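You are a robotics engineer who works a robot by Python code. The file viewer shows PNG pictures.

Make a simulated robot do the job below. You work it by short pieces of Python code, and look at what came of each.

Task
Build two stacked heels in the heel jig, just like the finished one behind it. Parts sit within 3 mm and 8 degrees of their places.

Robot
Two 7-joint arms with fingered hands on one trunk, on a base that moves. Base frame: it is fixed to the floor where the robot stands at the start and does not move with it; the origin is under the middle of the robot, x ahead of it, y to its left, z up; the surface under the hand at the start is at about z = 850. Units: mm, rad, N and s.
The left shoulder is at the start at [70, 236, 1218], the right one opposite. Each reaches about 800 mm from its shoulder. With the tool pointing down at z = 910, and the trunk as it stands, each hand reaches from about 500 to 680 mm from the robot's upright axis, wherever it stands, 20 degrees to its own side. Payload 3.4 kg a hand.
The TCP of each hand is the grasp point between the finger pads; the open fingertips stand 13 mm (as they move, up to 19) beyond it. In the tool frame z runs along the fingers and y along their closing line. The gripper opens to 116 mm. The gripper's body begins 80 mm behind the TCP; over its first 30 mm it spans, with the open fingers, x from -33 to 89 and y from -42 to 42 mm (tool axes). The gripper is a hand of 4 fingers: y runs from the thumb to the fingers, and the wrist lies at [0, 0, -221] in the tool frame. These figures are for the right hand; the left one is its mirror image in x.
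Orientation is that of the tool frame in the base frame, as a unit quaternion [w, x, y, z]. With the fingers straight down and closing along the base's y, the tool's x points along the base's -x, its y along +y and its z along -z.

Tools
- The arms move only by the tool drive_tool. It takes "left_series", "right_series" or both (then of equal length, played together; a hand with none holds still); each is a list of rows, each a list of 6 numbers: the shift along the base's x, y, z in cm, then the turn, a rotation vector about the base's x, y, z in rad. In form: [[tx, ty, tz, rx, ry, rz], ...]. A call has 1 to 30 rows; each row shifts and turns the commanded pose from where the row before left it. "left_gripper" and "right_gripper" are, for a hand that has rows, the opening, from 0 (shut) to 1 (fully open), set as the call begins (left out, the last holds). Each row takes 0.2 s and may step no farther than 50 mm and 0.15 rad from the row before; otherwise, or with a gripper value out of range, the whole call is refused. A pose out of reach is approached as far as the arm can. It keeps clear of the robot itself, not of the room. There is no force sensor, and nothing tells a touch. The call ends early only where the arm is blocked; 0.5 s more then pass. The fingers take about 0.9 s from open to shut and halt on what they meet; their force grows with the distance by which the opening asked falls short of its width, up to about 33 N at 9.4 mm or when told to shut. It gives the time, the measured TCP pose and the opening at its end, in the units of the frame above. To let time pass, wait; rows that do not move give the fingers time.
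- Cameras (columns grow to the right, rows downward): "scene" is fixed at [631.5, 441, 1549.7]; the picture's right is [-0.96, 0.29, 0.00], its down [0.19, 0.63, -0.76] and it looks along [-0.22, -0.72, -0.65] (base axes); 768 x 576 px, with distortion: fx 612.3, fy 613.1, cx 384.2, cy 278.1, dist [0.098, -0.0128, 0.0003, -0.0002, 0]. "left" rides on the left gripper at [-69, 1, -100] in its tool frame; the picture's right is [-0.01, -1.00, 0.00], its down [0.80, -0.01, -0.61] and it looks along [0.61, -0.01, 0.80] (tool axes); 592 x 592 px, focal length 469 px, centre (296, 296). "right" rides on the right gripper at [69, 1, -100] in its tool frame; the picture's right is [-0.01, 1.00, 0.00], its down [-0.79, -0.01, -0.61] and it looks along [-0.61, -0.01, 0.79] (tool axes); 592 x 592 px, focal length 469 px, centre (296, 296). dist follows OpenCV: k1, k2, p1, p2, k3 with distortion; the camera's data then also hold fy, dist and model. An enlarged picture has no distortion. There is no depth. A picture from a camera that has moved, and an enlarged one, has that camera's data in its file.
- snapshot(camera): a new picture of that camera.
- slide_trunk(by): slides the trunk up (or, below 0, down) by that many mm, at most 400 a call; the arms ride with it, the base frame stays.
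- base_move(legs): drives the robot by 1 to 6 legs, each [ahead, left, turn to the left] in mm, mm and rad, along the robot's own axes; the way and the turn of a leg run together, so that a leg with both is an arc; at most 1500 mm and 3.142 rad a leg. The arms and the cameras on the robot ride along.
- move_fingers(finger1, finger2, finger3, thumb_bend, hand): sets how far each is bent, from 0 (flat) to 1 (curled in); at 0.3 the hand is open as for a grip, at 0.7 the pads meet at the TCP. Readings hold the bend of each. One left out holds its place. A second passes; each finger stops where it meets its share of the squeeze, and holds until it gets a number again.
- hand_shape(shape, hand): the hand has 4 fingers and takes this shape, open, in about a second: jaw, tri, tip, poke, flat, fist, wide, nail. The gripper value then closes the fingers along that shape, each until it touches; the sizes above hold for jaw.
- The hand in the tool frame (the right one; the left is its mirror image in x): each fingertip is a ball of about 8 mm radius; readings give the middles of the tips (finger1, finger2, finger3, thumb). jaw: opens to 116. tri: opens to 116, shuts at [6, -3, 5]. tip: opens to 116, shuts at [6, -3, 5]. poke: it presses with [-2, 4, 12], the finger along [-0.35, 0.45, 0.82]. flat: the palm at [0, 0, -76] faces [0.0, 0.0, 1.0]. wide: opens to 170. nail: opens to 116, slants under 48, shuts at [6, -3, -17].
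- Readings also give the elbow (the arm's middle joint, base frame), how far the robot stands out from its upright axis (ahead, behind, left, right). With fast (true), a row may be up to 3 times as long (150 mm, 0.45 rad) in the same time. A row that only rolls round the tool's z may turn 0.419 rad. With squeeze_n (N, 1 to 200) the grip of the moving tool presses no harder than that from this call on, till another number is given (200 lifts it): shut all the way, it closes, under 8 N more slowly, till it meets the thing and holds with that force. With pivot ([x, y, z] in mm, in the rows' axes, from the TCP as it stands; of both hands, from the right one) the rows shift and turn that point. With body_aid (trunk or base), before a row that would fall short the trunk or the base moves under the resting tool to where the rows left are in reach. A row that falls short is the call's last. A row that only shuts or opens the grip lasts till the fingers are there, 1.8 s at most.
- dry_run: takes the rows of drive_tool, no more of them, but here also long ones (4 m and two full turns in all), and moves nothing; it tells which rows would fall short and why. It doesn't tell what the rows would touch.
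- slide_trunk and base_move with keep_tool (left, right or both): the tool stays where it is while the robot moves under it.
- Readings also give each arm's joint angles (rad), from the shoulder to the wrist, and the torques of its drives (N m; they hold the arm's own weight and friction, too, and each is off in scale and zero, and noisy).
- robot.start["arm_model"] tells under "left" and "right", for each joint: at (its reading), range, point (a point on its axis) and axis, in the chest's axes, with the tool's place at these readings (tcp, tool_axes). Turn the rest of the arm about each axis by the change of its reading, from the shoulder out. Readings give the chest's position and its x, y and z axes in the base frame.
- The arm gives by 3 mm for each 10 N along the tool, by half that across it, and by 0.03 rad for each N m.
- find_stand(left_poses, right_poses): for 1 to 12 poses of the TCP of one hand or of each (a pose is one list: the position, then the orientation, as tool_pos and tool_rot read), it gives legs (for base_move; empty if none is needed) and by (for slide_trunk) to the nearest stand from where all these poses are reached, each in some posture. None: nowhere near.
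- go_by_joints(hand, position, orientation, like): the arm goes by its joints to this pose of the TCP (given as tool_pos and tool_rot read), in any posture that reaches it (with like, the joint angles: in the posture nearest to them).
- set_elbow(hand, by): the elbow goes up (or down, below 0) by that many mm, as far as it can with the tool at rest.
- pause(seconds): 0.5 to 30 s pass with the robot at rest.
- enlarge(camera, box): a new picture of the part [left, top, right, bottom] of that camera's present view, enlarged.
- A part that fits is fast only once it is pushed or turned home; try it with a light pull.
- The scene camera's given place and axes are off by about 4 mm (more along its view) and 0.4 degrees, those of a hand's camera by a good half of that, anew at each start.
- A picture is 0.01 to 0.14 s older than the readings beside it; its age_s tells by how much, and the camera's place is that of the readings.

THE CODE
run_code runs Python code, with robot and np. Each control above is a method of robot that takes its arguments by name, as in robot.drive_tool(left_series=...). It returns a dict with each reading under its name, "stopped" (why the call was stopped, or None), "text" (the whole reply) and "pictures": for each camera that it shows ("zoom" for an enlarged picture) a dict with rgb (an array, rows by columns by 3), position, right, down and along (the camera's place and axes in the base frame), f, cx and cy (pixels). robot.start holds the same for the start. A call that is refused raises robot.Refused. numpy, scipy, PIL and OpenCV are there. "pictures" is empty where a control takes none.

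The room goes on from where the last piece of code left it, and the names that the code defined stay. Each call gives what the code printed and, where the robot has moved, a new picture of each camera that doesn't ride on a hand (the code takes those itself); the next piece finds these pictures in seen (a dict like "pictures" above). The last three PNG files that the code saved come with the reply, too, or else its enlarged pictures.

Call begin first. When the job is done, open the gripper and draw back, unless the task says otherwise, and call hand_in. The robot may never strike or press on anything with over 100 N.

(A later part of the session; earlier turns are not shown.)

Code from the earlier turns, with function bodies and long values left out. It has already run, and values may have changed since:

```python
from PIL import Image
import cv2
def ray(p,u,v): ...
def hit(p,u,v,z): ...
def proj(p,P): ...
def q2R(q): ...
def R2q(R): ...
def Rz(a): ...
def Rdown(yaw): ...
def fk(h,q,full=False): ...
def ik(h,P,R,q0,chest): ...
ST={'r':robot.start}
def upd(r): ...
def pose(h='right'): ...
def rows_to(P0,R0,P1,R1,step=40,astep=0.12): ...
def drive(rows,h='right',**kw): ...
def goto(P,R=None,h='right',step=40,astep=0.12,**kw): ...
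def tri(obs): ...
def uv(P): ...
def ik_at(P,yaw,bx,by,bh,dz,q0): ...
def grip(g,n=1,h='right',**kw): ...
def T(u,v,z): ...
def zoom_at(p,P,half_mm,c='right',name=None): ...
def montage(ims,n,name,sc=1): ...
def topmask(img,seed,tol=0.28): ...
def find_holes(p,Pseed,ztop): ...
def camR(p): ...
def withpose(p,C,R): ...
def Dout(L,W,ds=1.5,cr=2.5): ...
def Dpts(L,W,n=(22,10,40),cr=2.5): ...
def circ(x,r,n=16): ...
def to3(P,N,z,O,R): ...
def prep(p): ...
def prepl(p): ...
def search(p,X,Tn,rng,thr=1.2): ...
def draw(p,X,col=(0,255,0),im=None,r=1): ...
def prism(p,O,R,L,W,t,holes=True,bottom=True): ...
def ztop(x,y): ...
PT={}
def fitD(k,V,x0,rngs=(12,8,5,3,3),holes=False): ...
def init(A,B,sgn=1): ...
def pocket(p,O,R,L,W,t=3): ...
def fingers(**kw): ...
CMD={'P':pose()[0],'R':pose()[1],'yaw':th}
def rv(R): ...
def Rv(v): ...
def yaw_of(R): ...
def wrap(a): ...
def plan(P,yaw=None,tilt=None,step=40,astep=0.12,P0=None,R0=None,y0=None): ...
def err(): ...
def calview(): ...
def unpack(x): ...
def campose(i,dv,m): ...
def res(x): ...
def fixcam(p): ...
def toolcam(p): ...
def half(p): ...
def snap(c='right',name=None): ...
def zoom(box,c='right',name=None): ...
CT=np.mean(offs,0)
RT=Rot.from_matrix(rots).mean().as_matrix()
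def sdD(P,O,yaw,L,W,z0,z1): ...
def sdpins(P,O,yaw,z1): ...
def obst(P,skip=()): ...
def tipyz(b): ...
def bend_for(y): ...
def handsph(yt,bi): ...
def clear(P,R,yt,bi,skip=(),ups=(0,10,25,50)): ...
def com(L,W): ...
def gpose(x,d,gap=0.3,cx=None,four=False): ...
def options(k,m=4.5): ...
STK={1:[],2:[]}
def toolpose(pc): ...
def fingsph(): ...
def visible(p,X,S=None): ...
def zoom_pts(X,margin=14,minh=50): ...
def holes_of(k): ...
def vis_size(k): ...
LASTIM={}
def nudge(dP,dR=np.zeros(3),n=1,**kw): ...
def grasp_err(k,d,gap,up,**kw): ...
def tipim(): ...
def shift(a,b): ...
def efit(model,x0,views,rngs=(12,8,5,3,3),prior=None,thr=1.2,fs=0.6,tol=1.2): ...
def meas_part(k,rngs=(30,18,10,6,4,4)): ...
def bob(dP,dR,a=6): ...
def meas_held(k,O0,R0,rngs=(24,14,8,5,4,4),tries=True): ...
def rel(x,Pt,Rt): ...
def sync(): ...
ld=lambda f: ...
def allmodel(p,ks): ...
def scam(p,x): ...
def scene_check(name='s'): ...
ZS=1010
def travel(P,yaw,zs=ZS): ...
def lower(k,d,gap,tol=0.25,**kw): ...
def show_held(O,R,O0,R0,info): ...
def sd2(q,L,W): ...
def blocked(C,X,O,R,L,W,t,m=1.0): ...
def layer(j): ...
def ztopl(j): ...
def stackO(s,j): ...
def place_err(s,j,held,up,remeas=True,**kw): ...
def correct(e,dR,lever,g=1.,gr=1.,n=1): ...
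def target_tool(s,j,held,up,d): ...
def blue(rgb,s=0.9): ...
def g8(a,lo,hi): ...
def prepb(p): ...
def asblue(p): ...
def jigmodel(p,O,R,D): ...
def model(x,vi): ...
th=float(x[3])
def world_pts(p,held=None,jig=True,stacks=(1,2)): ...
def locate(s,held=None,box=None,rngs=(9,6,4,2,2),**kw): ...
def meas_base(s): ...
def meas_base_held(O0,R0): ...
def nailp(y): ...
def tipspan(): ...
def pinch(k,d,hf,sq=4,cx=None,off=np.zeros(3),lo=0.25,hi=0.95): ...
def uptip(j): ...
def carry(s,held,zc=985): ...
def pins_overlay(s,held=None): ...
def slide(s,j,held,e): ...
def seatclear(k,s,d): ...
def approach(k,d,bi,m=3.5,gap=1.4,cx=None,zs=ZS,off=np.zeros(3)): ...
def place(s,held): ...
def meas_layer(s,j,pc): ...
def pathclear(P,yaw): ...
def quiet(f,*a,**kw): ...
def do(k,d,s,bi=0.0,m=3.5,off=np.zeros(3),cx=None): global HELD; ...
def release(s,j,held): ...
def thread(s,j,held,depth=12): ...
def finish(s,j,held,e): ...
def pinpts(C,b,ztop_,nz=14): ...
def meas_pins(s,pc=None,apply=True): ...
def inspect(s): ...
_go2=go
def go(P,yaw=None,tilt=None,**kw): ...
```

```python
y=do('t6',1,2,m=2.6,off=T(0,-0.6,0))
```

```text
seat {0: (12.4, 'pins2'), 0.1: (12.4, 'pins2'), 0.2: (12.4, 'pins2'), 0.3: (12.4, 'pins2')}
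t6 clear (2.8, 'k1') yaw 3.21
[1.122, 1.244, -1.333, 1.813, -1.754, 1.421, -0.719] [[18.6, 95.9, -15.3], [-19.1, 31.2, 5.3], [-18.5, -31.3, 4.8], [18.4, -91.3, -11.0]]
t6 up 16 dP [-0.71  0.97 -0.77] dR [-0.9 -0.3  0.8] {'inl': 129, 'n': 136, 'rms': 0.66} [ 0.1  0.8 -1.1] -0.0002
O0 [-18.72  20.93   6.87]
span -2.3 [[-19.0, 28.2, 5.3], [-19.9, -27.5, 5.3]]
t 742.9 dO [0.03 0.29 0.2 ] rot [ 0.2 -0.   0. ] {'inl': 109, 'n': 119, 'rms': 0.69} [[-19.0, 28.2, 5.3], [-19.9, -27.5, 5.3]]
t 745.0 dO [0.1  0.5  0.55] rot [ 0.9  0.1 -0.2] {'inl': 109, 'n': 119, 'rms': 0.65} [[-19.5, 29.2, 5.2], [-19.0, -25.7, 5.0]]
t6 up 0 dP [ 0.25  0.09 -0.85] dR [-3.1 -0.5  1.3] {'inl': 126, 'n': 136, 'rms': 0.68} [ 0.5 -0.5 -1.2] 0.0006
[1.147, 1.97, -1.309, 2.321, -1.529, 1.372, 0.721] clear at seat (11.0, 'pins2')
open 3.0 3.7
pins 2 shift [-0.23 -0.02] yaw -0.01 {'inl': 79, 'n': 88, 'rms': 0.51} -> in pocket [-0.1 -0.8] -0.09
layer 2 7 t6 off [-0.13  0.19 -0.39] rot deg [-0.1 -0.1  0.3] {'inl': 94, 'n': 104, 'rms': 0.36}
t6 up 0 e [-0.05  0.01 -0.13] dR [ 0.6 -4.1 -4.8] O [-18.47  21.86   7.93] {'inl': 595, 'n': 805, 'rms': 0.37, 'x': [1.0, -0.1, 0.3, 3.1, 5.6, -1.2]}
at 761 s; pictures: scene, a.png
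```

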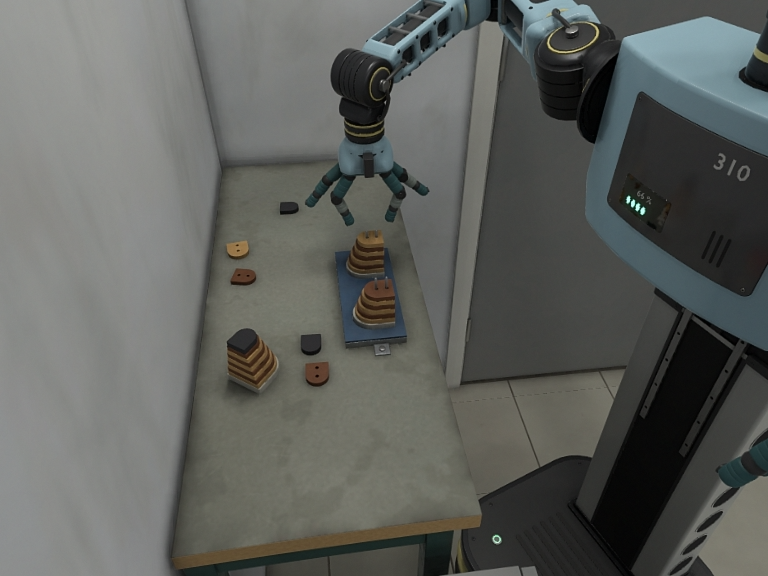

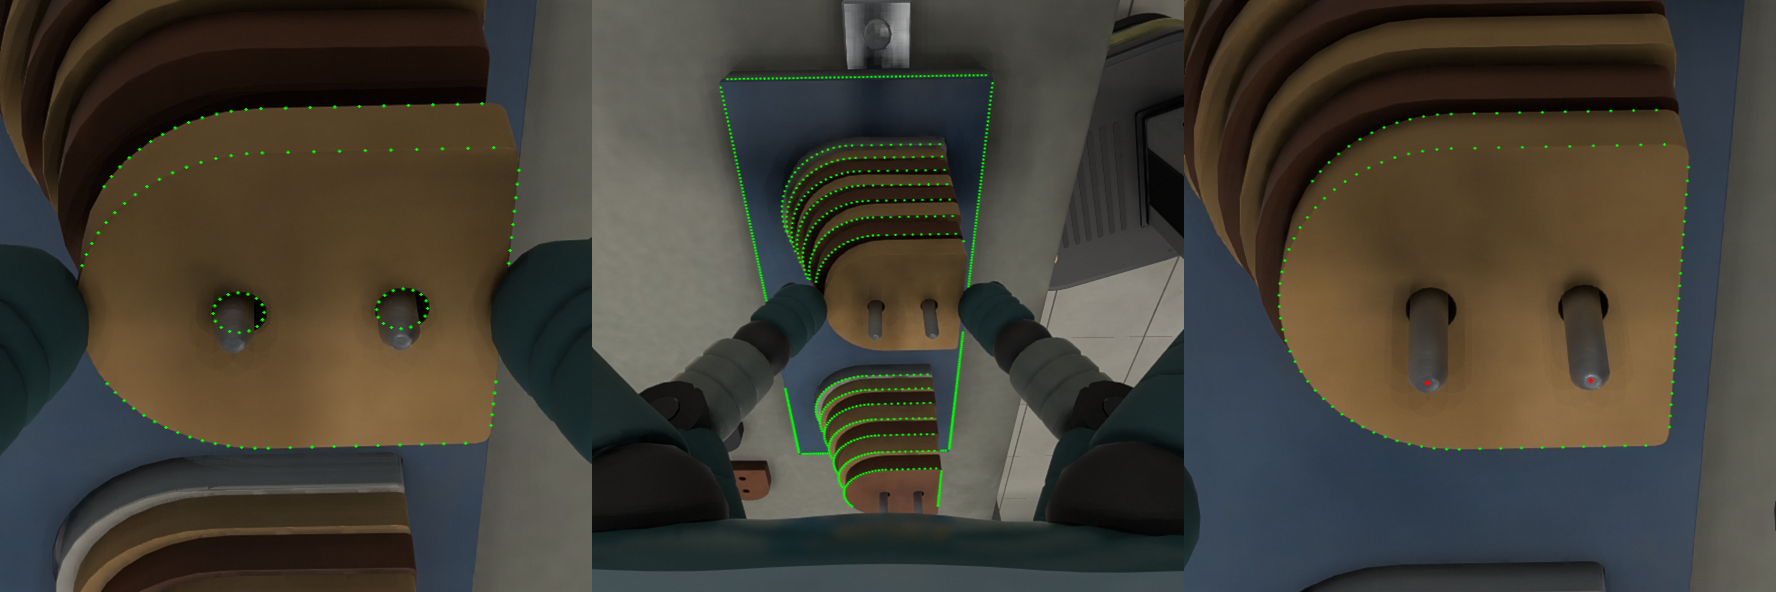

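```python
def approach(k,d,bi,m=3.5,gap=1.4,cx=None,zs=ZS,off=np.zeros(3)):
    P,yaw,hf=gpose(PT[k],d,gap,cx); b=bend_for(hf+8+m); P=P+off
    c=clear(P,Rdown(yaw),hf+8+m,bi,(k,)); print(k,'clear',c,'yaw',round(yaw-th,2))
    if c[0]<0.5: raise RuntimeError('no room')
    if uv(P)[0]>650: P=P+T(-12,0,0)
    sync()
    if CMD['P'][2]<zs-25: go(np.r_[CMD['P'][:2],zs-20])
    fingers(finger1=bi,thumb_bend=bi,finger2=b,finger3=b)
    go(np.r_[P[:2],zs-10],yaw,step=30)
    for i in range(3):
        f=ST['r']['right_fingertips']
        if abs(tipspan()-2*(hf+8+m))<2.2 and min(f[0][1],-f[3][1])>tipyz(bi)[0]-3.5: break
        fingers(finger1=bi,thumb_bend=bi,finger2=b,finger3=b)
    go(P+[0,0,95],yaw,step=20); go(P+[0,0,40],step=15); print(ST['r']['right_joint angles'],ST['r']['right_fingertips'])
    dP,dR=grasp_err(k,d,gap,16,cx=cx); nudge(dP+off,dR,4)
    for i in range(6):
        dP,dR=grasp_err(k,d,gap,16,cx=cx); dP=dP+off
        if np.hypot(*dP[:2])<0.9 and np.linalg.norm(dR)<0.012: break
        nudge(dP*.8,dR*0.6)
    nudge(np.r_[dP[:2]*.5,dP[2]-12],n=2)
    return hf
def pinch(k,d,hf,sq=4,cx=None,off=np.zeros(3),lo=0.15,hi=0.62):
    n=nailp(hf+7.3)
    for i in range(24):
        dP,dR=grasp_err(k,d,n,0,cx=cx); dP=dP+off; h=-dP[2]
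        if lo<h<hi+0.012*i and np.hypot(*dP[:2])<1.3: break
        dz=(0.4-h); dz=dz*0.75 if h>2 else (dz*0.7 if h>0.4 else 0.8)
        nudge(np.r_[dP[:2]*(0.6 if np.hypot(*dP[:2])>0.6 else 0),dz],squeeze_n=sq)
    else: raise RuntimeError('no height')
    if i==0: nudge(np.zeros(3),squeeze_n=sq)
    x,(Pt,Rt),info=meas_part(k); O0,R0=rel(x,Pt,Rt); print('O0',O0.round(2))
    bc=bend_for(hf+8-7)
    for i in range(5):
        fingers(finger2=bc,finger3=bc); print('span',round(tipspan()-2*hf-16,1),ST['r']['right_fingertips'][1:3])
        if tipspan()<2*hf+16-0.5: break
        if i: nudge(np.array([0,0,0.7]))
    else: raise RuntimeError('fingers did not close')
    O1,R1,info=meas_held(k,O0,R0,tries=False); show_held(O1,R1,O0,R0,info); O0,R0=O1,R1
    nudge(np.array([0,0,9.]),n=3); upd(robot.pause(seconds=1))
    O1,R1,info=meas_held(k,O0,R0); show_held(O1,R1,O0,R0,info)
    if O1[2]-O0[2]>1.2 or np.linalg.norm(rv(R1@R0.T))>0.07: raise RuntimeError('poor hold')
    return dict(k=k,O=O1,R=R1,d=d,hf=hf)
k='t10';d=3
hf=quiet(approach,k,d,0.0)
z=zoom_at(snap('scene'),pose()[0]+[0,0,110],170,'scene','b')
HELD=quiet(pinch,k,d,hf); HELD['bi']=0.0
nudge(T(-15,0,3),n=3)
Image.fromarray(LASTIM['held']).save('a.png')
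```

```text
t10 clear (7.9, 'wall') yaw 0.14
[1.037, 1.34, -1.21, 1.257, -1.63, 1.382, 1.682] [[18.6, 95.9, -15.3], [-18.6, 33.0, 5.2], [-19.3, -31.8, 4.5], [18.4, -91.3, -11.0]]
t10 up 16 dP [-0.16 -0.2  -0.75] dR [-1.7  2.5 -0.8] {'inl': 128, 'n': 136, 'rms': 0.6} [-1.1 -0.5  0.5] -0.0026
O0 [-18.86 -20.51   6.5 ]
span -2.3 [[-18.7, 28.4, 5.3], [-19.8, -27.3, 5.1]]
t 775.4 dO [-0.49 -0.19  0.63] rot [-0.5 -0.1 -0.1] {'inl': 115, 'n': 119, 'rms': 0.67} [[-18.7, 28.4, 5.3], [-19.8, -27.3, 5.1]]
t 777.6 dO [0.03 0.66 0.6 ] rot [-0.2  0.2  0. ] {'inl': 115, 'n': 120, 'rms': 0.63} [[-19.5, 29.0, 5.9], [-19.8, -27.3, 5.1]]
t10 up 0 dP [-0.08  0.54 -0.42] dR [-2.9  2.4 -1.4] {'inl': 129, 'n': 136, 'rms': 0.62} [-0.9 -0.6 -0.2] -0.0026
at 779 s; pictures: scene, b.png, a.png
```

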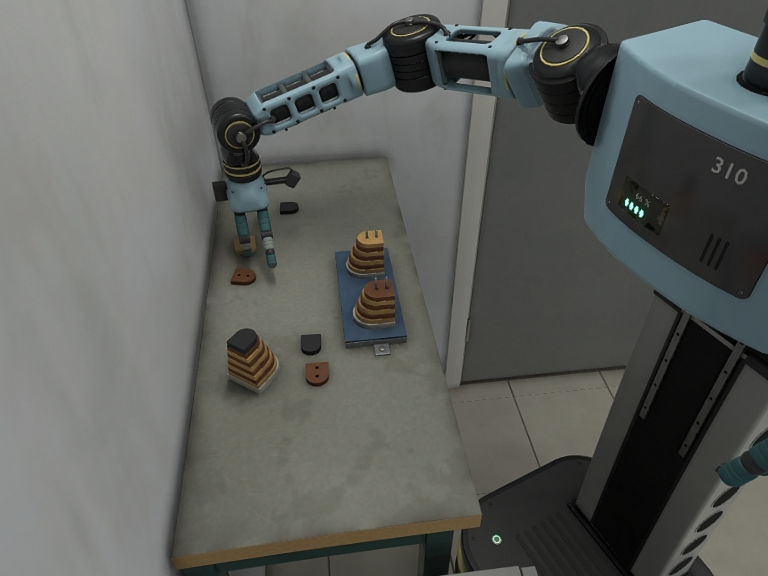

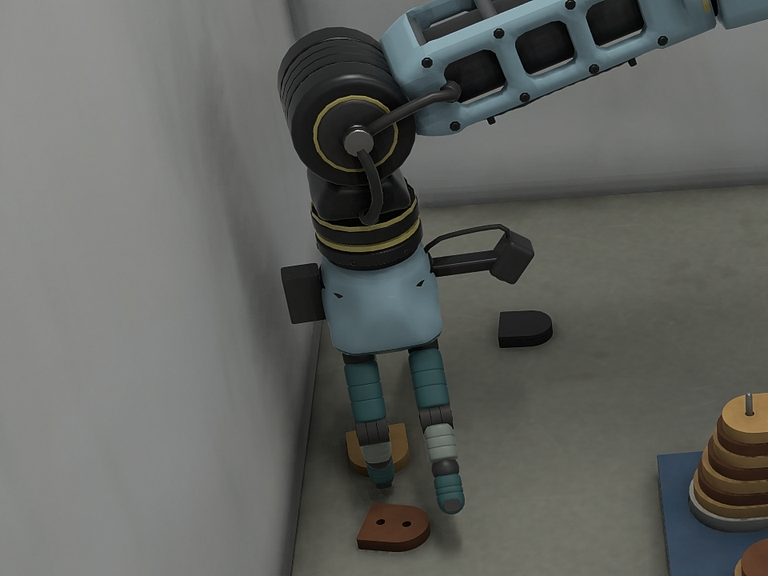

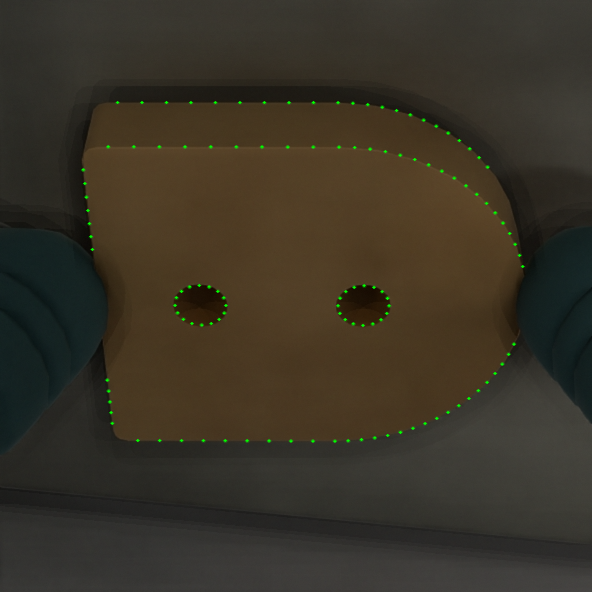

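```python
def holdtest(held):
    O,R,info=meas_held(held['k'],held['O'],held['R']); drive([[0,0,.3,0,0,0],[0,0,-.3,0,0,0]]*3); upd(robot.pause(seconds=2))
    O1,R1,info=meas_held(held['k'],O,R); show_held(O1,R1,O,R,info); print(O1); held['O'],held['R']=O1,R1
    if O1[2]-O[2]>0.25: raise RuntimeError('creeping')
holdtest(HELD)
y=quiet(place,1,HELD)
for kk in('b5','b9'):
    for o in options(kk,2.6): print(kk,o)
```

```text
t 782.3 dO [0. 0. 0.] rot [0. 0. 0.] {'inl': 116, 'n': 119, 'rms': 0.65} [[-19.5, 29.0, 5.9], [-19.8, -27.3, 5.1]]
[-19.36159121 -20.03850316   7.79425232]
[0.944, 1.372, -1.0, 2.379, -1.681, 1.627, -1.822] clear at seat (13.5, 'pins1')
open 5.1 4.7
pins 1 shift [-0.04  0.41] yaw -0.15 {'inl': 86, 'n': 88, 'rms': 0.49} -> in pocket [-0.65 -0.46] 0.0
layer 1 7 t10 off [-0.57 -0.06 -0.38] rot deg [-0.3  0.  -2.7] {'inl': 94, 'n': 102, 'rms': 0.31}
t10 up 0 e [ 0.44  0.03 -0.4 ] dR [-35.7   5.6   6.2] O [-18.5  -19.67   7.69] {'inl': 435, 'n': 814, 'rms': 0.39, 'x': [1.3, 1.8, 0.4, -5.6, 0.2, -2.2]}
b5 (0, np.float64(1.54), [(-10.3, 'sample'), (-10.7, 'sample'), (-9.1, 'sample')])
b5 (1, np.float64(3.11), [(2.7, 'k1'), (2.7, 'k1'), (2.7, 'k1')])
b5 (2, np.float64(4.68), [(4.7, 'sample'), (3.8, 'sample'), (9.6, 'sample')])
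b5 (3, np.float64(-0.03), [(1.9, 'jig'), (-2.1, 'jig'), (-2.6, 'jig')])
b9 (0, np.float64(2.89), [(-47.5, 'wall'), (-47.5, 'wall'), (-47.5, 'wall')])
b9 (1, np.float64(4.46), [(-41.3, 'wall'), (-32.9, 'wall'), (-16.1, 'wall')])
b9 (2, np.float64(-0.25), [(20.0, 'wall'), (20.0, 'wall'), (20.0, 'wall')])
b9 (3, np.float64(1.32), [(-22.6, 'wall'), (-14.2, 'wall'), (2.6, 'wall')])
at 808 s; pictures: scene, a.png
```

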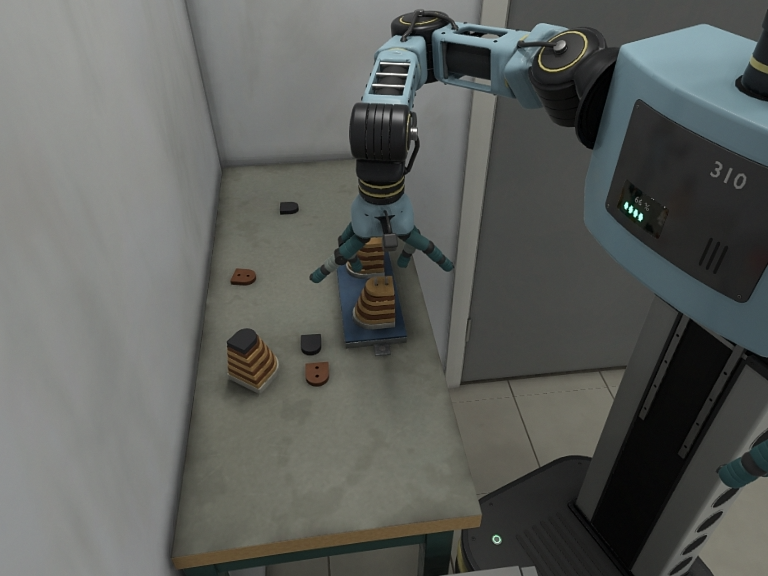

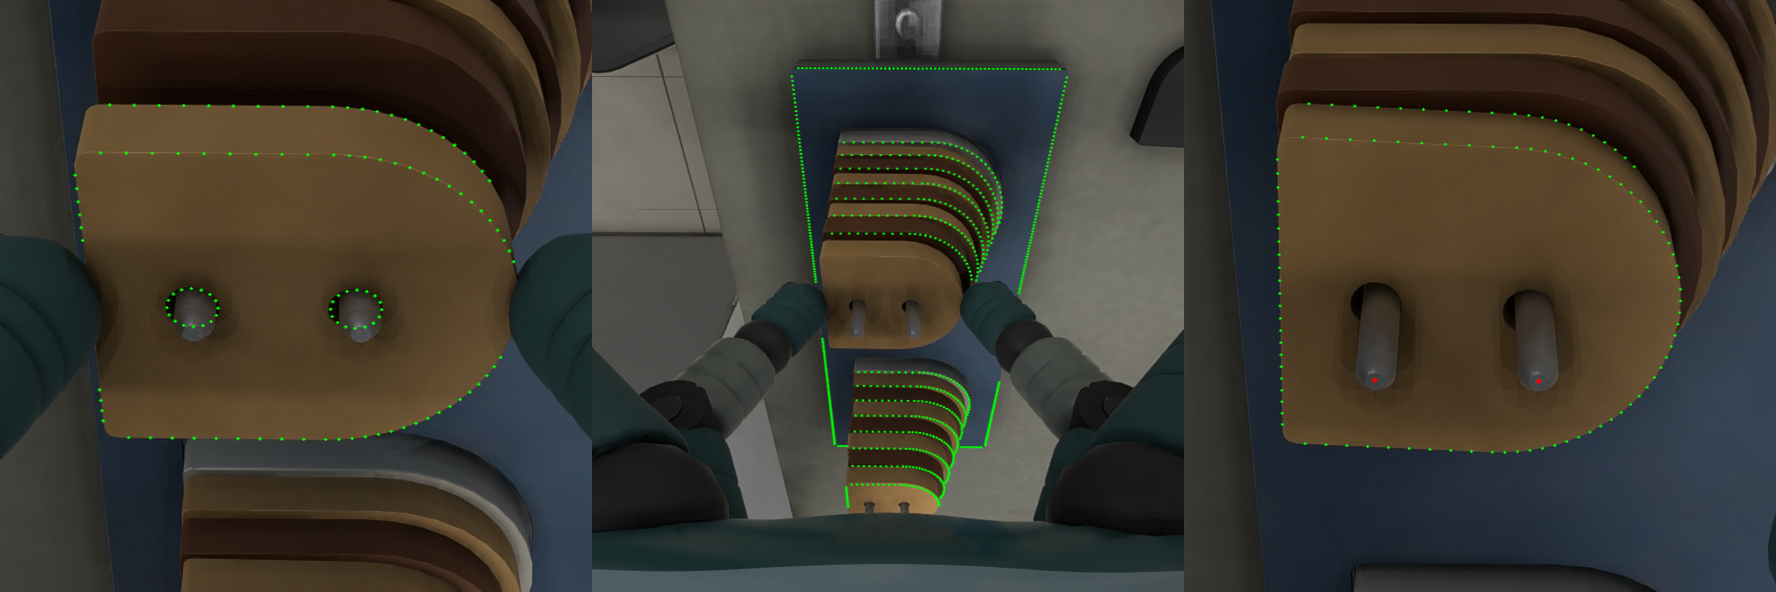

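```python
_wp=world_pts
def world_pts(p,held=None,jig=True,stacks=(1,2)):
    X,Tn,tag=_wp(p,held,jig,stacks); m=(tag<0)|(tag%100==0); return X[m],Tn[m],tag[m]
def do(k,d,s,bi=0.0,m=3.5,off=np.zeros(3),cx=None):
    global HELD
    assert PT[k][4]==layer(len(STK[s]))[0]
    sc_=dict(seatclear(k,s,d)); assert sc_[bi][0]>5
    hf=quiet(approach,k,d,bi,m,off=off,cx=cx); HELD=quiet(pinch,k,d,hf,off=off,cx=cx); HELD['bi']=bi
    holdtest(HELD)
    return quiet(place,s,HELD)
y=do('b5',1,2,m=2.6,off=T(0,0.5,0))
```

```text
b5 clear (3.6, 'k1') yaw 3.11
[0.998, 0.852, -1.112, 1.714, -1.932, 1.634, -0.431] [[18.6, 95.9, -15.3], [-18.9, 30.3, 5.2], [-19.5, -29.2, 4.8], [18.4, -91.3, -11.0]]
b5 up 16 dP [ 0.76 -0.52  0.25] dR [1.9 3.3 2.8] {'inl': 123, 'n': 136, 'rms': 0.68} [ 1.2  1.3 -0.8] -0.0004
O0 [-19.4   20.67   6.56]
span -1.4 [[-18.5, 25.4, 5.0], [-19.3, -28.2, 4.9]]
t 821.1 dO [ 0.49 -2.46  0.17] rot [0.1 0.1 0. ] {'inl': 105, 'n': 122, 'rms': 0.78} [[-18.5, 25.4, 5.0], [-19.3, -28.2, 4.9]]
t 823.2 dO [ 0.19 -0.92  0.07] rot [-0.8  0.5 -0.4] {'inl': 105, 'n': 118, 'rms': 0.71} [[-18.8, 24.8, 4.8], [-19.3, -28.2, 4.9]]
b5 up 0 dP [-0.67 -0.97 -0.44] dR [1.5 3.8 4.6] {'inl': 126, 'n': 137, 'rms': 0.81} [-0.1 -0.2 -0.2] 0.0005
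t 826.8 dO [ 0.05 -0.01 -0.08] rot [-0.   0.1 -0. ] {'inl': 106, 'n': 117, 'rms': 0.75} [[-18.8, 24.8, 4.8], [-19.3, -28.2, 4.9]]
[-18.73443891  17.31092223   6.81933419]
[0.883, 2.047, -1.11, 2.356, -1.47, 1.232, 0.724] clear at seat (12.7, 'pins2')
open 3.2 4.3
pins 2 shift [ 0.06 -0.02] yaw 0.12 {'inl': 80, 'n': 88, 'rms': 0.49} -> in pocket [-0.04 -0.86] 0.04
layer 2 8 b5 off [-0.48 -0.1  -0.42] rot deg [0.  0.1 0. ] {'inl': 84, 'n': 103, 'rms': 0.32}
b5 up 0 e [0.63 0.09 0.17] dR [ 1.8 -2.6 -2. ] O [-18.72  17.36   7.45] {'inl': 297, 'n': 378, 'rms': 0.24, 'x': [0.1, -1.0, -0.1, 0.3, -0.6, -0.6]}
at 842 s; pictures: scene, a.png
```

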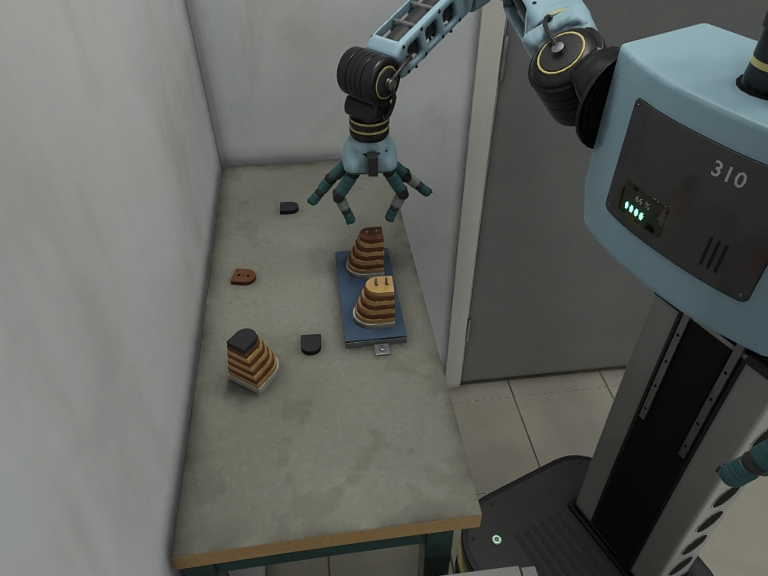

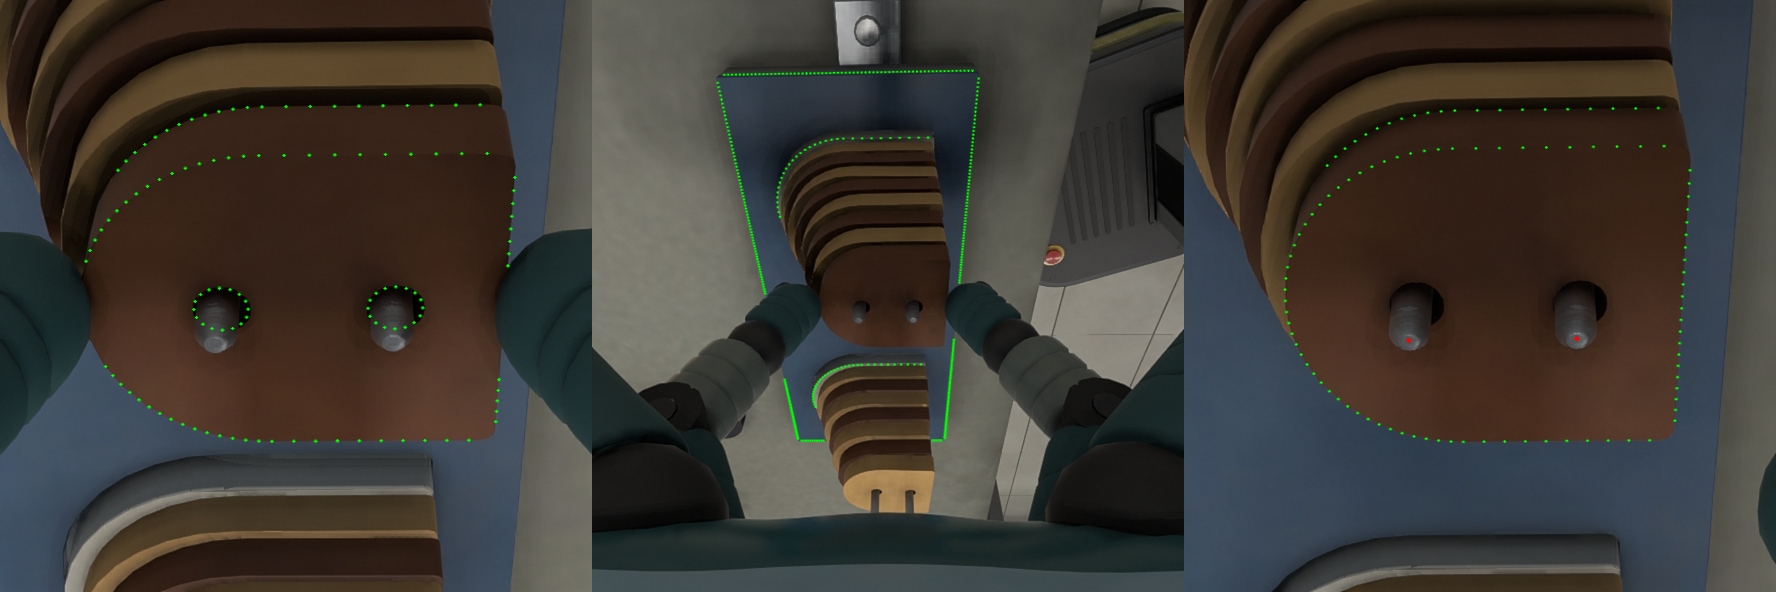

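```python
print(seatclear('b9',1,2))
y=do('b9',2,1)
for kk in('k1','k2'):
    for o in options(kk,3.5): print(kk,o)
```

```text
[(0, (19.9, 'pins1')), (0.1, (19.9, 'pins1')), (0.2, (19.9, 'pins1')), (0.3, (19.9, 'pins1'))]
b9 clear (20.0, 'wall') yaw -0.25
[0.77, 1.258, -0.859, 1.485, -1.794, 1.489, 2.318] [[18.6, 95.9, -15.3], [-19.1, 28.4, 4.4], [-19.7, -30.2, 3.8], [18.4, -91.3, -11.0]]
b9 up 16 dP [ 0.03 -0.06  0.18] dR [-1.5 -0.6  5.4] {'inl': 126, 'n': 140, 'rms': 0.62} [-1.3  0.2 -0.2] -0.0009
O0 [-37.06  -0.93   6.74]
span -0.9 [[-19.1, 22.4, 5.2], [-18.4, -26.7, 5.2]]
t 856.4 dO [ 0.06 -1.69  0.27] rot [0.2 0.1 0.1] {'inl': 117, 'n': 129, 'rms': 0.63} [[-19.1, 22.4, 5.2], [-18.4, -26.7, 5.2]]
t 858.4 dO [ 0.03 -1.34 -0.05] rot [-2.4  0.5 -0.5] {'inl': 114, 'n': 128, 'rms': 0.73} [[-19.5, 20.3, 4.7], [-18.6, -27.7, 5.4]]
b9 up 0 dP [-0.27 -1.03 -0.46] dR [-4.8  1.   2.6] {'inl': 125, 'n': 140, 'rms': 0.68} [-0.9 -0.4  0.4] -0.0031
t 862.1 dO [ 0.02  0.04 -0.01] rot [-0.1 -0.  -0.1] {'inl': 120, 'n': 128, 'rms': 0.76} [[-19.5, 20.3, 4.7], [-18.6, -27.7, 5.4]]
[-36.84578452  -3.90936395   6.84183741]
[0.682, 1.459, -0.752, 2.327, -1.648, 1.552, -0.386] clear at seat (15.3, 'pins1')
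open 4.2 3.5
pins 1 shift [-0.03 -0.33] yaw -0.06 {'inl': 83, 'n': 88, 'rms': 0.56} -> in pocket [-0.69 -0.77] -0.06
layer 1 8 b9 off [0.39 0.5  0.27] rot deg [ 0.  -0.1  0. ] {'inl': 77, 'n': 107, 'rms': 0.56}
b9 up 0 e [ 0.17  0.   -0.25] dR [-4.2 -3.8  1.6] O [-37.35  -4.31   6.89] {'inl': 225, 'n': 301, 'rms': 0.23, 'x': [-0.1, -1.1, -0.3, -0.6, -1.2, -1.4]}
k1 (0, np.float64(1.52), [(-24.4, 'stk1'), (-21.8, 'stk1'), (-8.3, 'jig')])
k1 (1, np.float64(3.09), [(11.8, 'sample'), (13.0, 'sample'), (7.0, 'sample')])
k1 (2, np.float64(4.66), [(-20.4, 'sample'), (-22.5, 'sample'), (-20.5, 'sample')])
k1 (3, np.float64(-0.05), [(5.0, 'jig'), (2.6, 'jig'), (2.8, 'jig')])
k2 (0, np.float64(3.09), [(29.6, 'wall'), (29.6, 'wall'), (29.6, 'wall')])
k2 (1, np.float64(4.66), [(43.2, 'wall'), (51.8, 'wall'), (69.1, 'wall')])
k2 (2, np.float64(-0.05), [(77.9, 'jig'), (84.7, 'jig'), (99.5, 'jig')])
k2 (3, np.float64(1.52), [(47.0, 'wall'), (55.7, 'wall'), (64.5, 'wall2')])
at 883 s; pictures: scene, a.png
```

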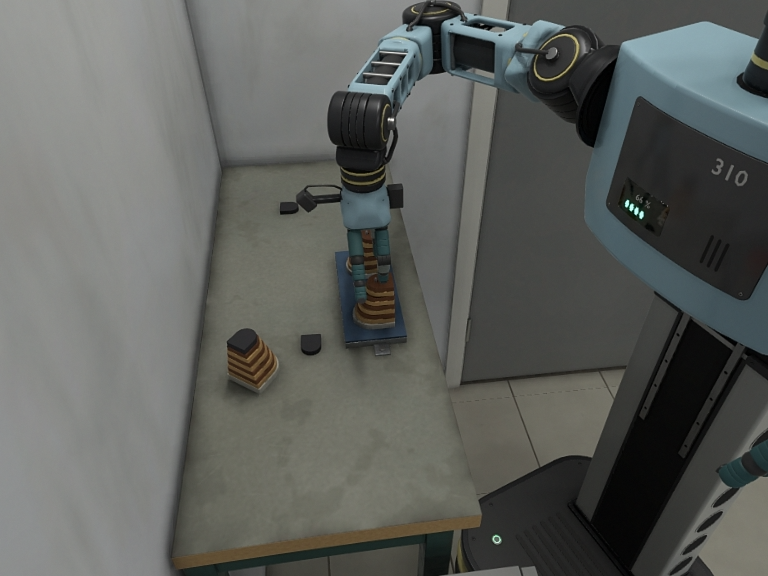

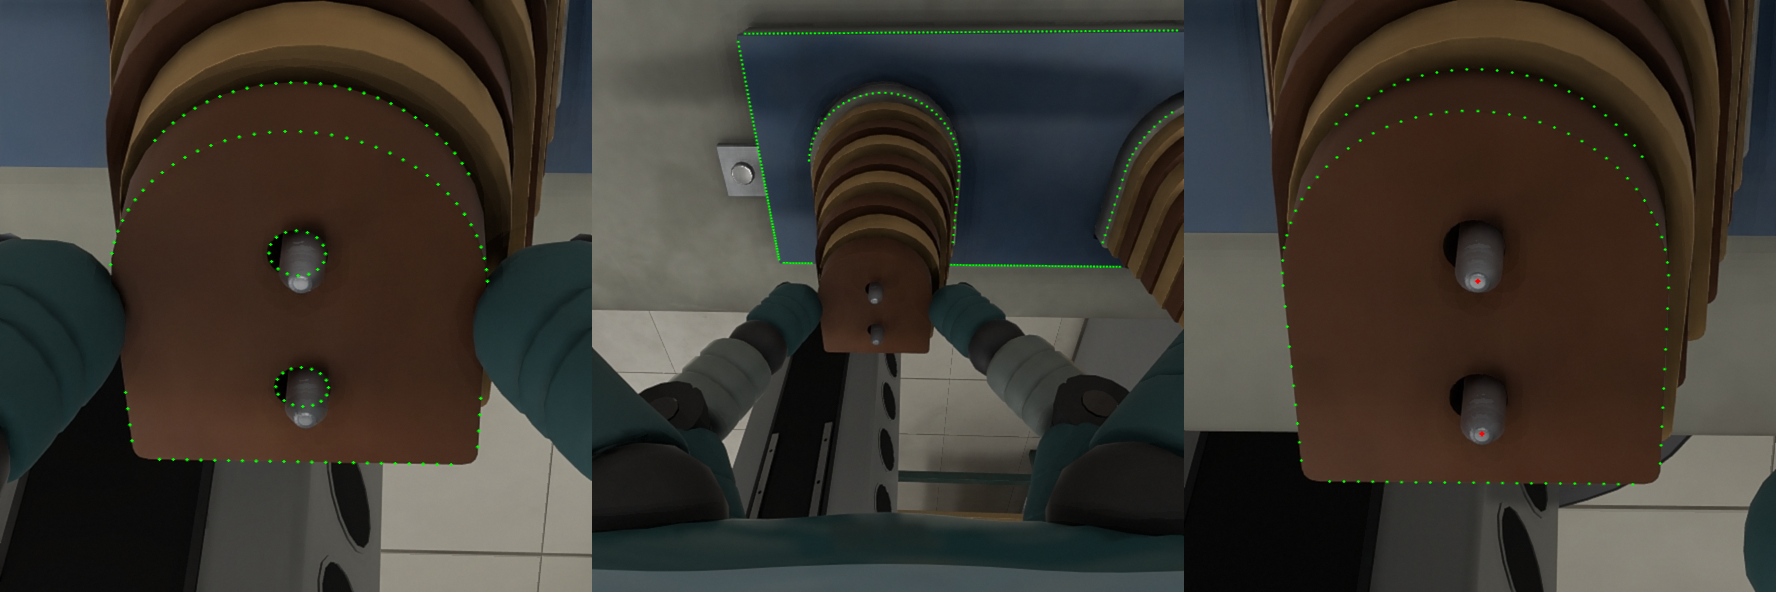

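```python
k='k1';d=1
hf=quiet(approach,k,d,0.0); i0=LASTIM['part']
HELD=quiet(pinch,k,d,hf); HELD['bi']=0.0; holdtest(HELD)
br=lambda im:np.clip(im.astype(float)*1.8,0,255).astype(np.uint8)
montage([br(i0),br(LASTIM['held'])],2,'a')
```

```text
k1 clear (12.2, 'sample') yaw 3.09
[0.878, 1.007, -0.976, 1.778, -1.92, 1.625, -0.52] [[18.6, 95.9, -15.3], [-18.9, 30.4, 4.9], [-18.7, -30.6, 5.1], [18.4, -91.3, -11.0]]
k1 up 16 dP [0.51 0.39 0.29] dR [-5.9  2.6 -0.2] {'inl': 91, 'n': 104, 'rms': 0.5} [-0.3 -1.3 -0.1] -0.0002
O0 [-18.21  17.93   5.45]
span -1.0 [[-18.4, 26.9, 4.9], [-18.6, -24.1, 5.0]]
t 893.7 dO [ 1.59  0.86 -0.33] rot [ 1.1 -4.5  0.9] {'inl': 76, 'n': 90, 'rms': 0.63} [[-18.4, 26.9, 4.9], [-18.6, -24.1, 5.0]]
t 896.0 dO [0.18 1.68 0.69] rot [ 2.3  0.1 -0.1] {'inl': 68, 'n': 93, 'rms': 0.52} [[-19.3, 28.2, 4.5], [-18.8, -21.6, 5.2]]
k1 up 0 dP [ 0.83 -0.08 -0.25] dR [-4.7  1.6  0.1] {'inl': 90, 'n': 105, 'rms': 0.56} [0.  0.4 0. ] -0.0011
t 899.7 dO [-0.05  0.    0.05] rot [ 0.1 -0.   0.1] {'inl': 68, 'n': 87, 'rms': 0.63} [[-19.3, 28.2, 4.5], [-18.8, -21.6, 5.2]]
[-16.4820039   20.4844396    5.88206495]
at 900 s; pictures: scene, a.png
```

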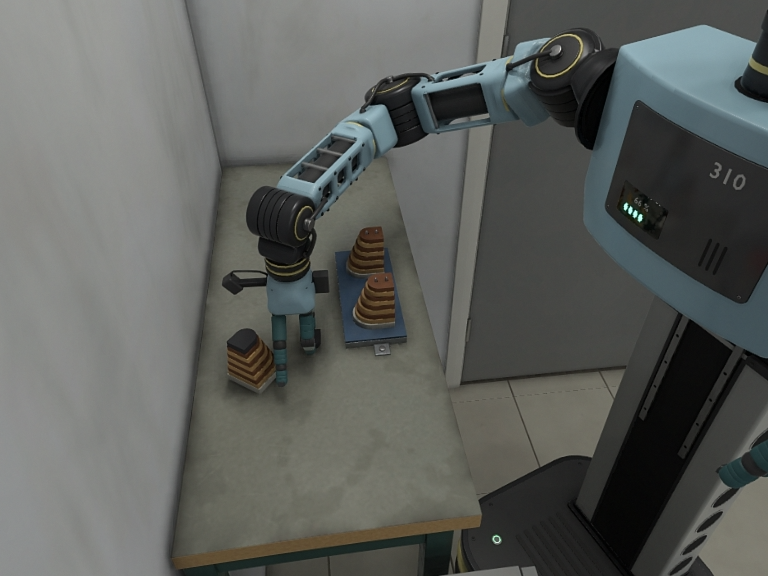

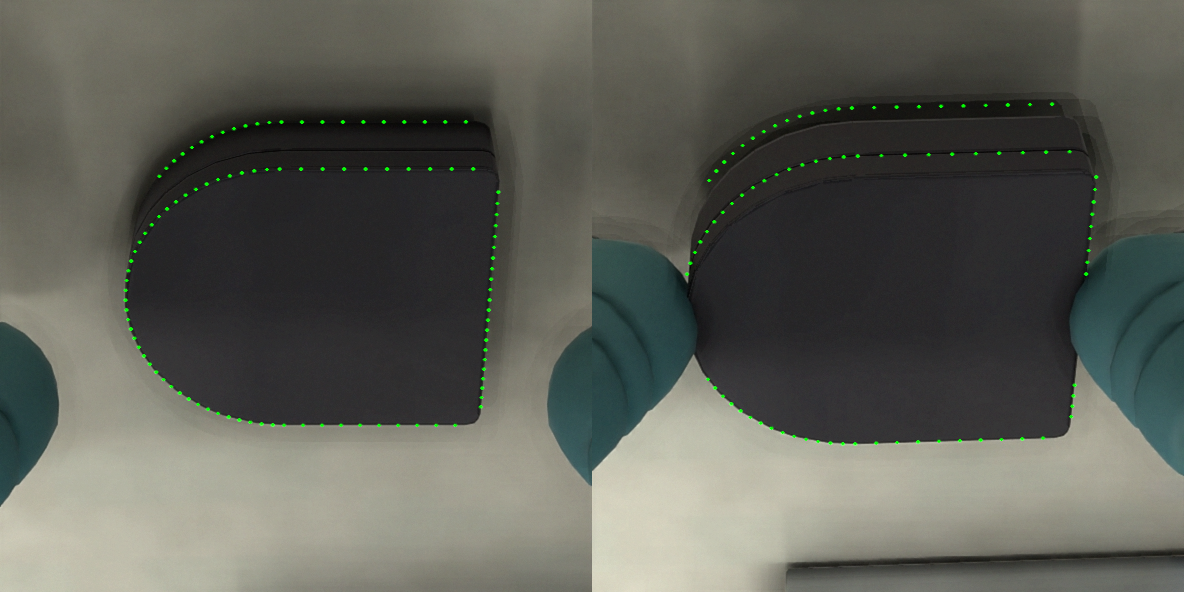

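```python
_mh=meas_held
def cap_pts(p,O,R,S):
    L,W,t=35.8,30.8,8.9; P,N=Dpts(L,W,n=(22,14,40)); X,Tn=to3(P,N,0,O,R); a,b=to3(P,N,-t,O,R)
    d=p['position']-a; d/=np.linalg.norm(d,axis=1)[:,None]; dn=((np.c_[N,0*N[:,0]]@R.T)*d).sum(1)
    return np.vstack([X,a]),np.vstack([Tn,b]),np.r_[(dn<0.0)|(dn>0.4),dn>0.2]
def meas_cap(O0,R0,rngs=(10,7,5,4,4),wide=False):
    tc=dict(position=CT,right=RT[:,0],down=RT[:,1],along=RT[:,2],f=469.1,cx=295.5,cy=295.5)
    c=proj(tc,O0+R0@[18,0,-3])[0]; p=toolcam(zoom([c[0]-88,c[1]-88,c[0]+88,c[1]+88])); S=fingsph()
    p['ln']=cv2.GaussianBlur(np.log(p['rgb'].astype(np.float32)+10)*45,(0,0),1.2)
    X,_,v0=cap_pts(p,O0,R0,S); vis=visible(p,X,S)&v0
    def model(y,vi):
        X,Tn,v=cap_pts(p,y[:3],Rv(y[3:])@R0,S); return p,X,Tn,vis
    best=None
    for o in [(0,0,0),(.6,0,0),(-.6,0,0),(0,0,.8),(0,0,-.8)]+([(0,yy,0) for yy in(-3,-2,-1,1,2,3)] if wide else []):
        y,info=efit(model,np.r_[O0+o,0,0,0],1,rngs=rngs,tol=1.8,thr=0.7,prior=lambda y:np.repeat(y[3:]/0.05,2))
        if best is None or info['inl']>best[1]['inl']: best=(y,info)
        if info['inl']>0.9*info['n']: break
    y,info=best; _,X,_,v=model(y,0); LASTIM['held']=br(draw(p,X[v],r=.8))
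    return y[:3],Rv(y[3:])@R0,info
def meas_held(k,O0,R0,**kw):
    if k[0]=='k': return meas_cap(O0,R0,wide=kw.get('tries',True))
    return _mh(k,O0,R0,**kw)
sync(); go(np.r_[CMD['P'][:2],940],step=15)
Rn=Rdown(np.pi/2).T; ims=[]
O,R=np.array([-18.2,20.5,5.8]),Rv([0.03,0,0.015])@Rn
for i in range(3):
    O,R,info=meas_cap(O,R,rngs=(14,10,7,5,4),wide=True); print(O,np.degrees(rv(R@Rn.T)),info)
montage([LASTIM['held'],snap()['rgb']],2,'a')
```

```text
[-18.17540766  20.61100293   6.68785539] [ 2.34372445 -0.32826413 -0.10946381] {'inl': 76, 'n': 90, 'rms': 0.35}
[-18.15947998  20.61906391   6.65776826] [ 2.35402766 -0.25424119 -0.11559703] {'inl': 76, 'n': 90, 'rms': 0.4}
[-18.09119567  20.59685826   6.51339864] [ 2.19033207 -0.05370672 -0.17583602] {'inl': 76, 'n': 90, 'rms': 0.46}
at 901 s; pictures: scene, a.png
```

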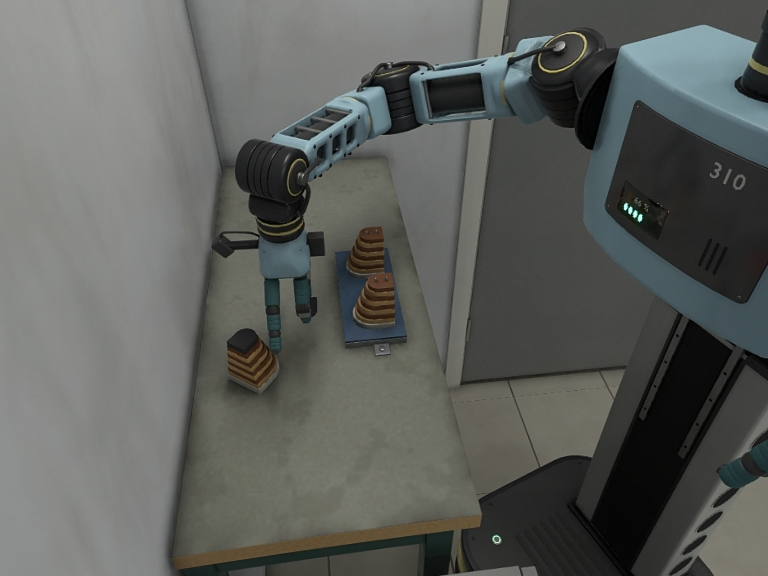

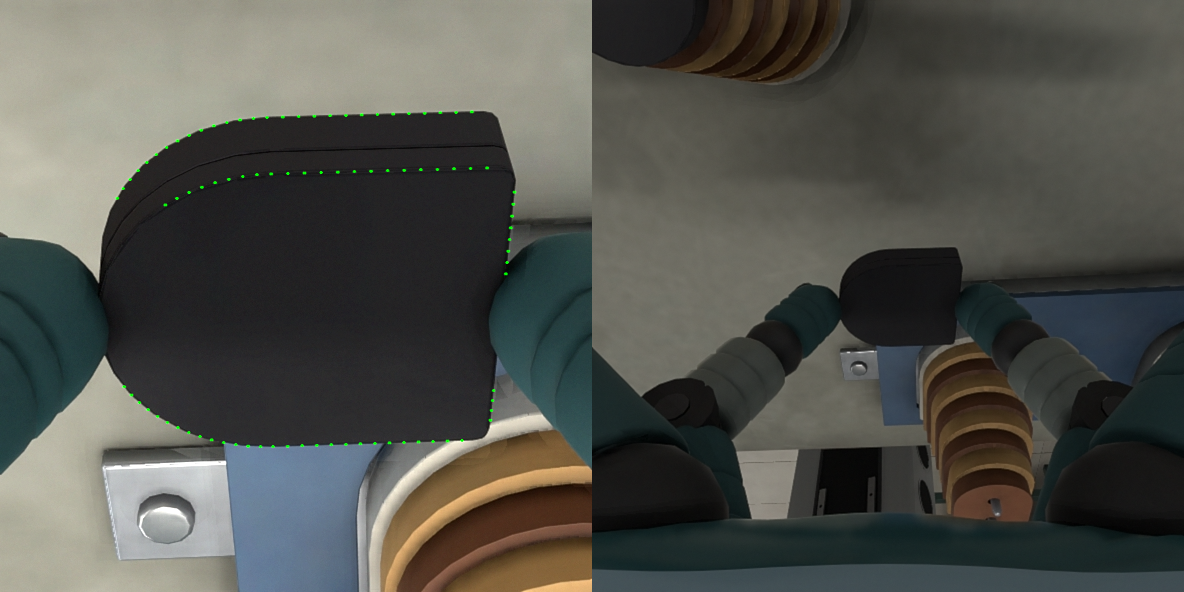

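```python
HELD['O'],HELD['R']=O,R
def cap_hover(s,held):
    j=carry(s,held); ut=uptip(j)
    e,dR,lv=place_err(s,j,held,ut+2.5); i0=LASTIM['held']
    correct(e+[0,0,4],dR,lv,gr=.8,n=2)
    for i in range(14):
        e,dR,lv=place_err(s,j,held,ut+1.5,remeas=False)
        if np.hypot(*e[:2])<0.45 and abs(dR[2])<0.012 and e[2]>-1.2: break
        nudge(np.r_[e[:2]*.6,e[2]*.7 if e[2]<-.5 else 0],np.r_[0,0,dR[2]*.6 if abs(dR[2])>.008 else 0])
    print(meas_cap(held['O'],held['R'])[::2])
    montage([i0,LASTIM['held'],LASTIM['loc']],3,'a'); return e
e=cap_hover(2,HELD)
```

```text
[0.75, 2.011, -0.991, 2.304, -1.429, 1.26, 0.712] clear at seat (9.5, 'pins2')
k1 up 8.5 e [  0.28   1.43 -10.63] dR [ 7.5  4.7 -6.2] O [-17.78  20.55   6.86] {'inl': 284, 'n': 325, 'rms': 0.2, 'x': [0.6, -0.9, 0.5, 1.1, -0.6, -0.7]}
k1 up 7.5 e [ 0.02 -0.47 -4.45] dR [0.6 4.7 0.4] O [-17.78  20.55   6.86] {'inl': 284, 'n': 340, 'rms': 0.21, 'x': [-1.1, 0.2, 0.3, 0.9, 0.0, 0.8]}
k1 up 7.5 e [-0.94 -0.32 -1.95] dR [0.2 4.9 2.1] O [-17.78  20.55   6.86] {'inl': 283, 'n': 343, 'rms': 0.23, 'x': [-0.1, -1.0, 1.4, 1.2, -0.3, -1.0]}
k1 up 7.5 e [ 0.2  -0.04 -0.54] dR [0.6 6.4 2.4] O [-17.78  20.55   6.86] {'inl': 294, 'n': 344, 'rms': 0.21, 'x': [-0.1, -0.0, -0.7, 0.9, -0.2, 1.3]}
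(array([-17.76956985,  20.54665288,   6.86143097]), {'inl': 84, 'n': 90, 'rms': 0.58})
at 910 s; pictures: scene, a.png
```

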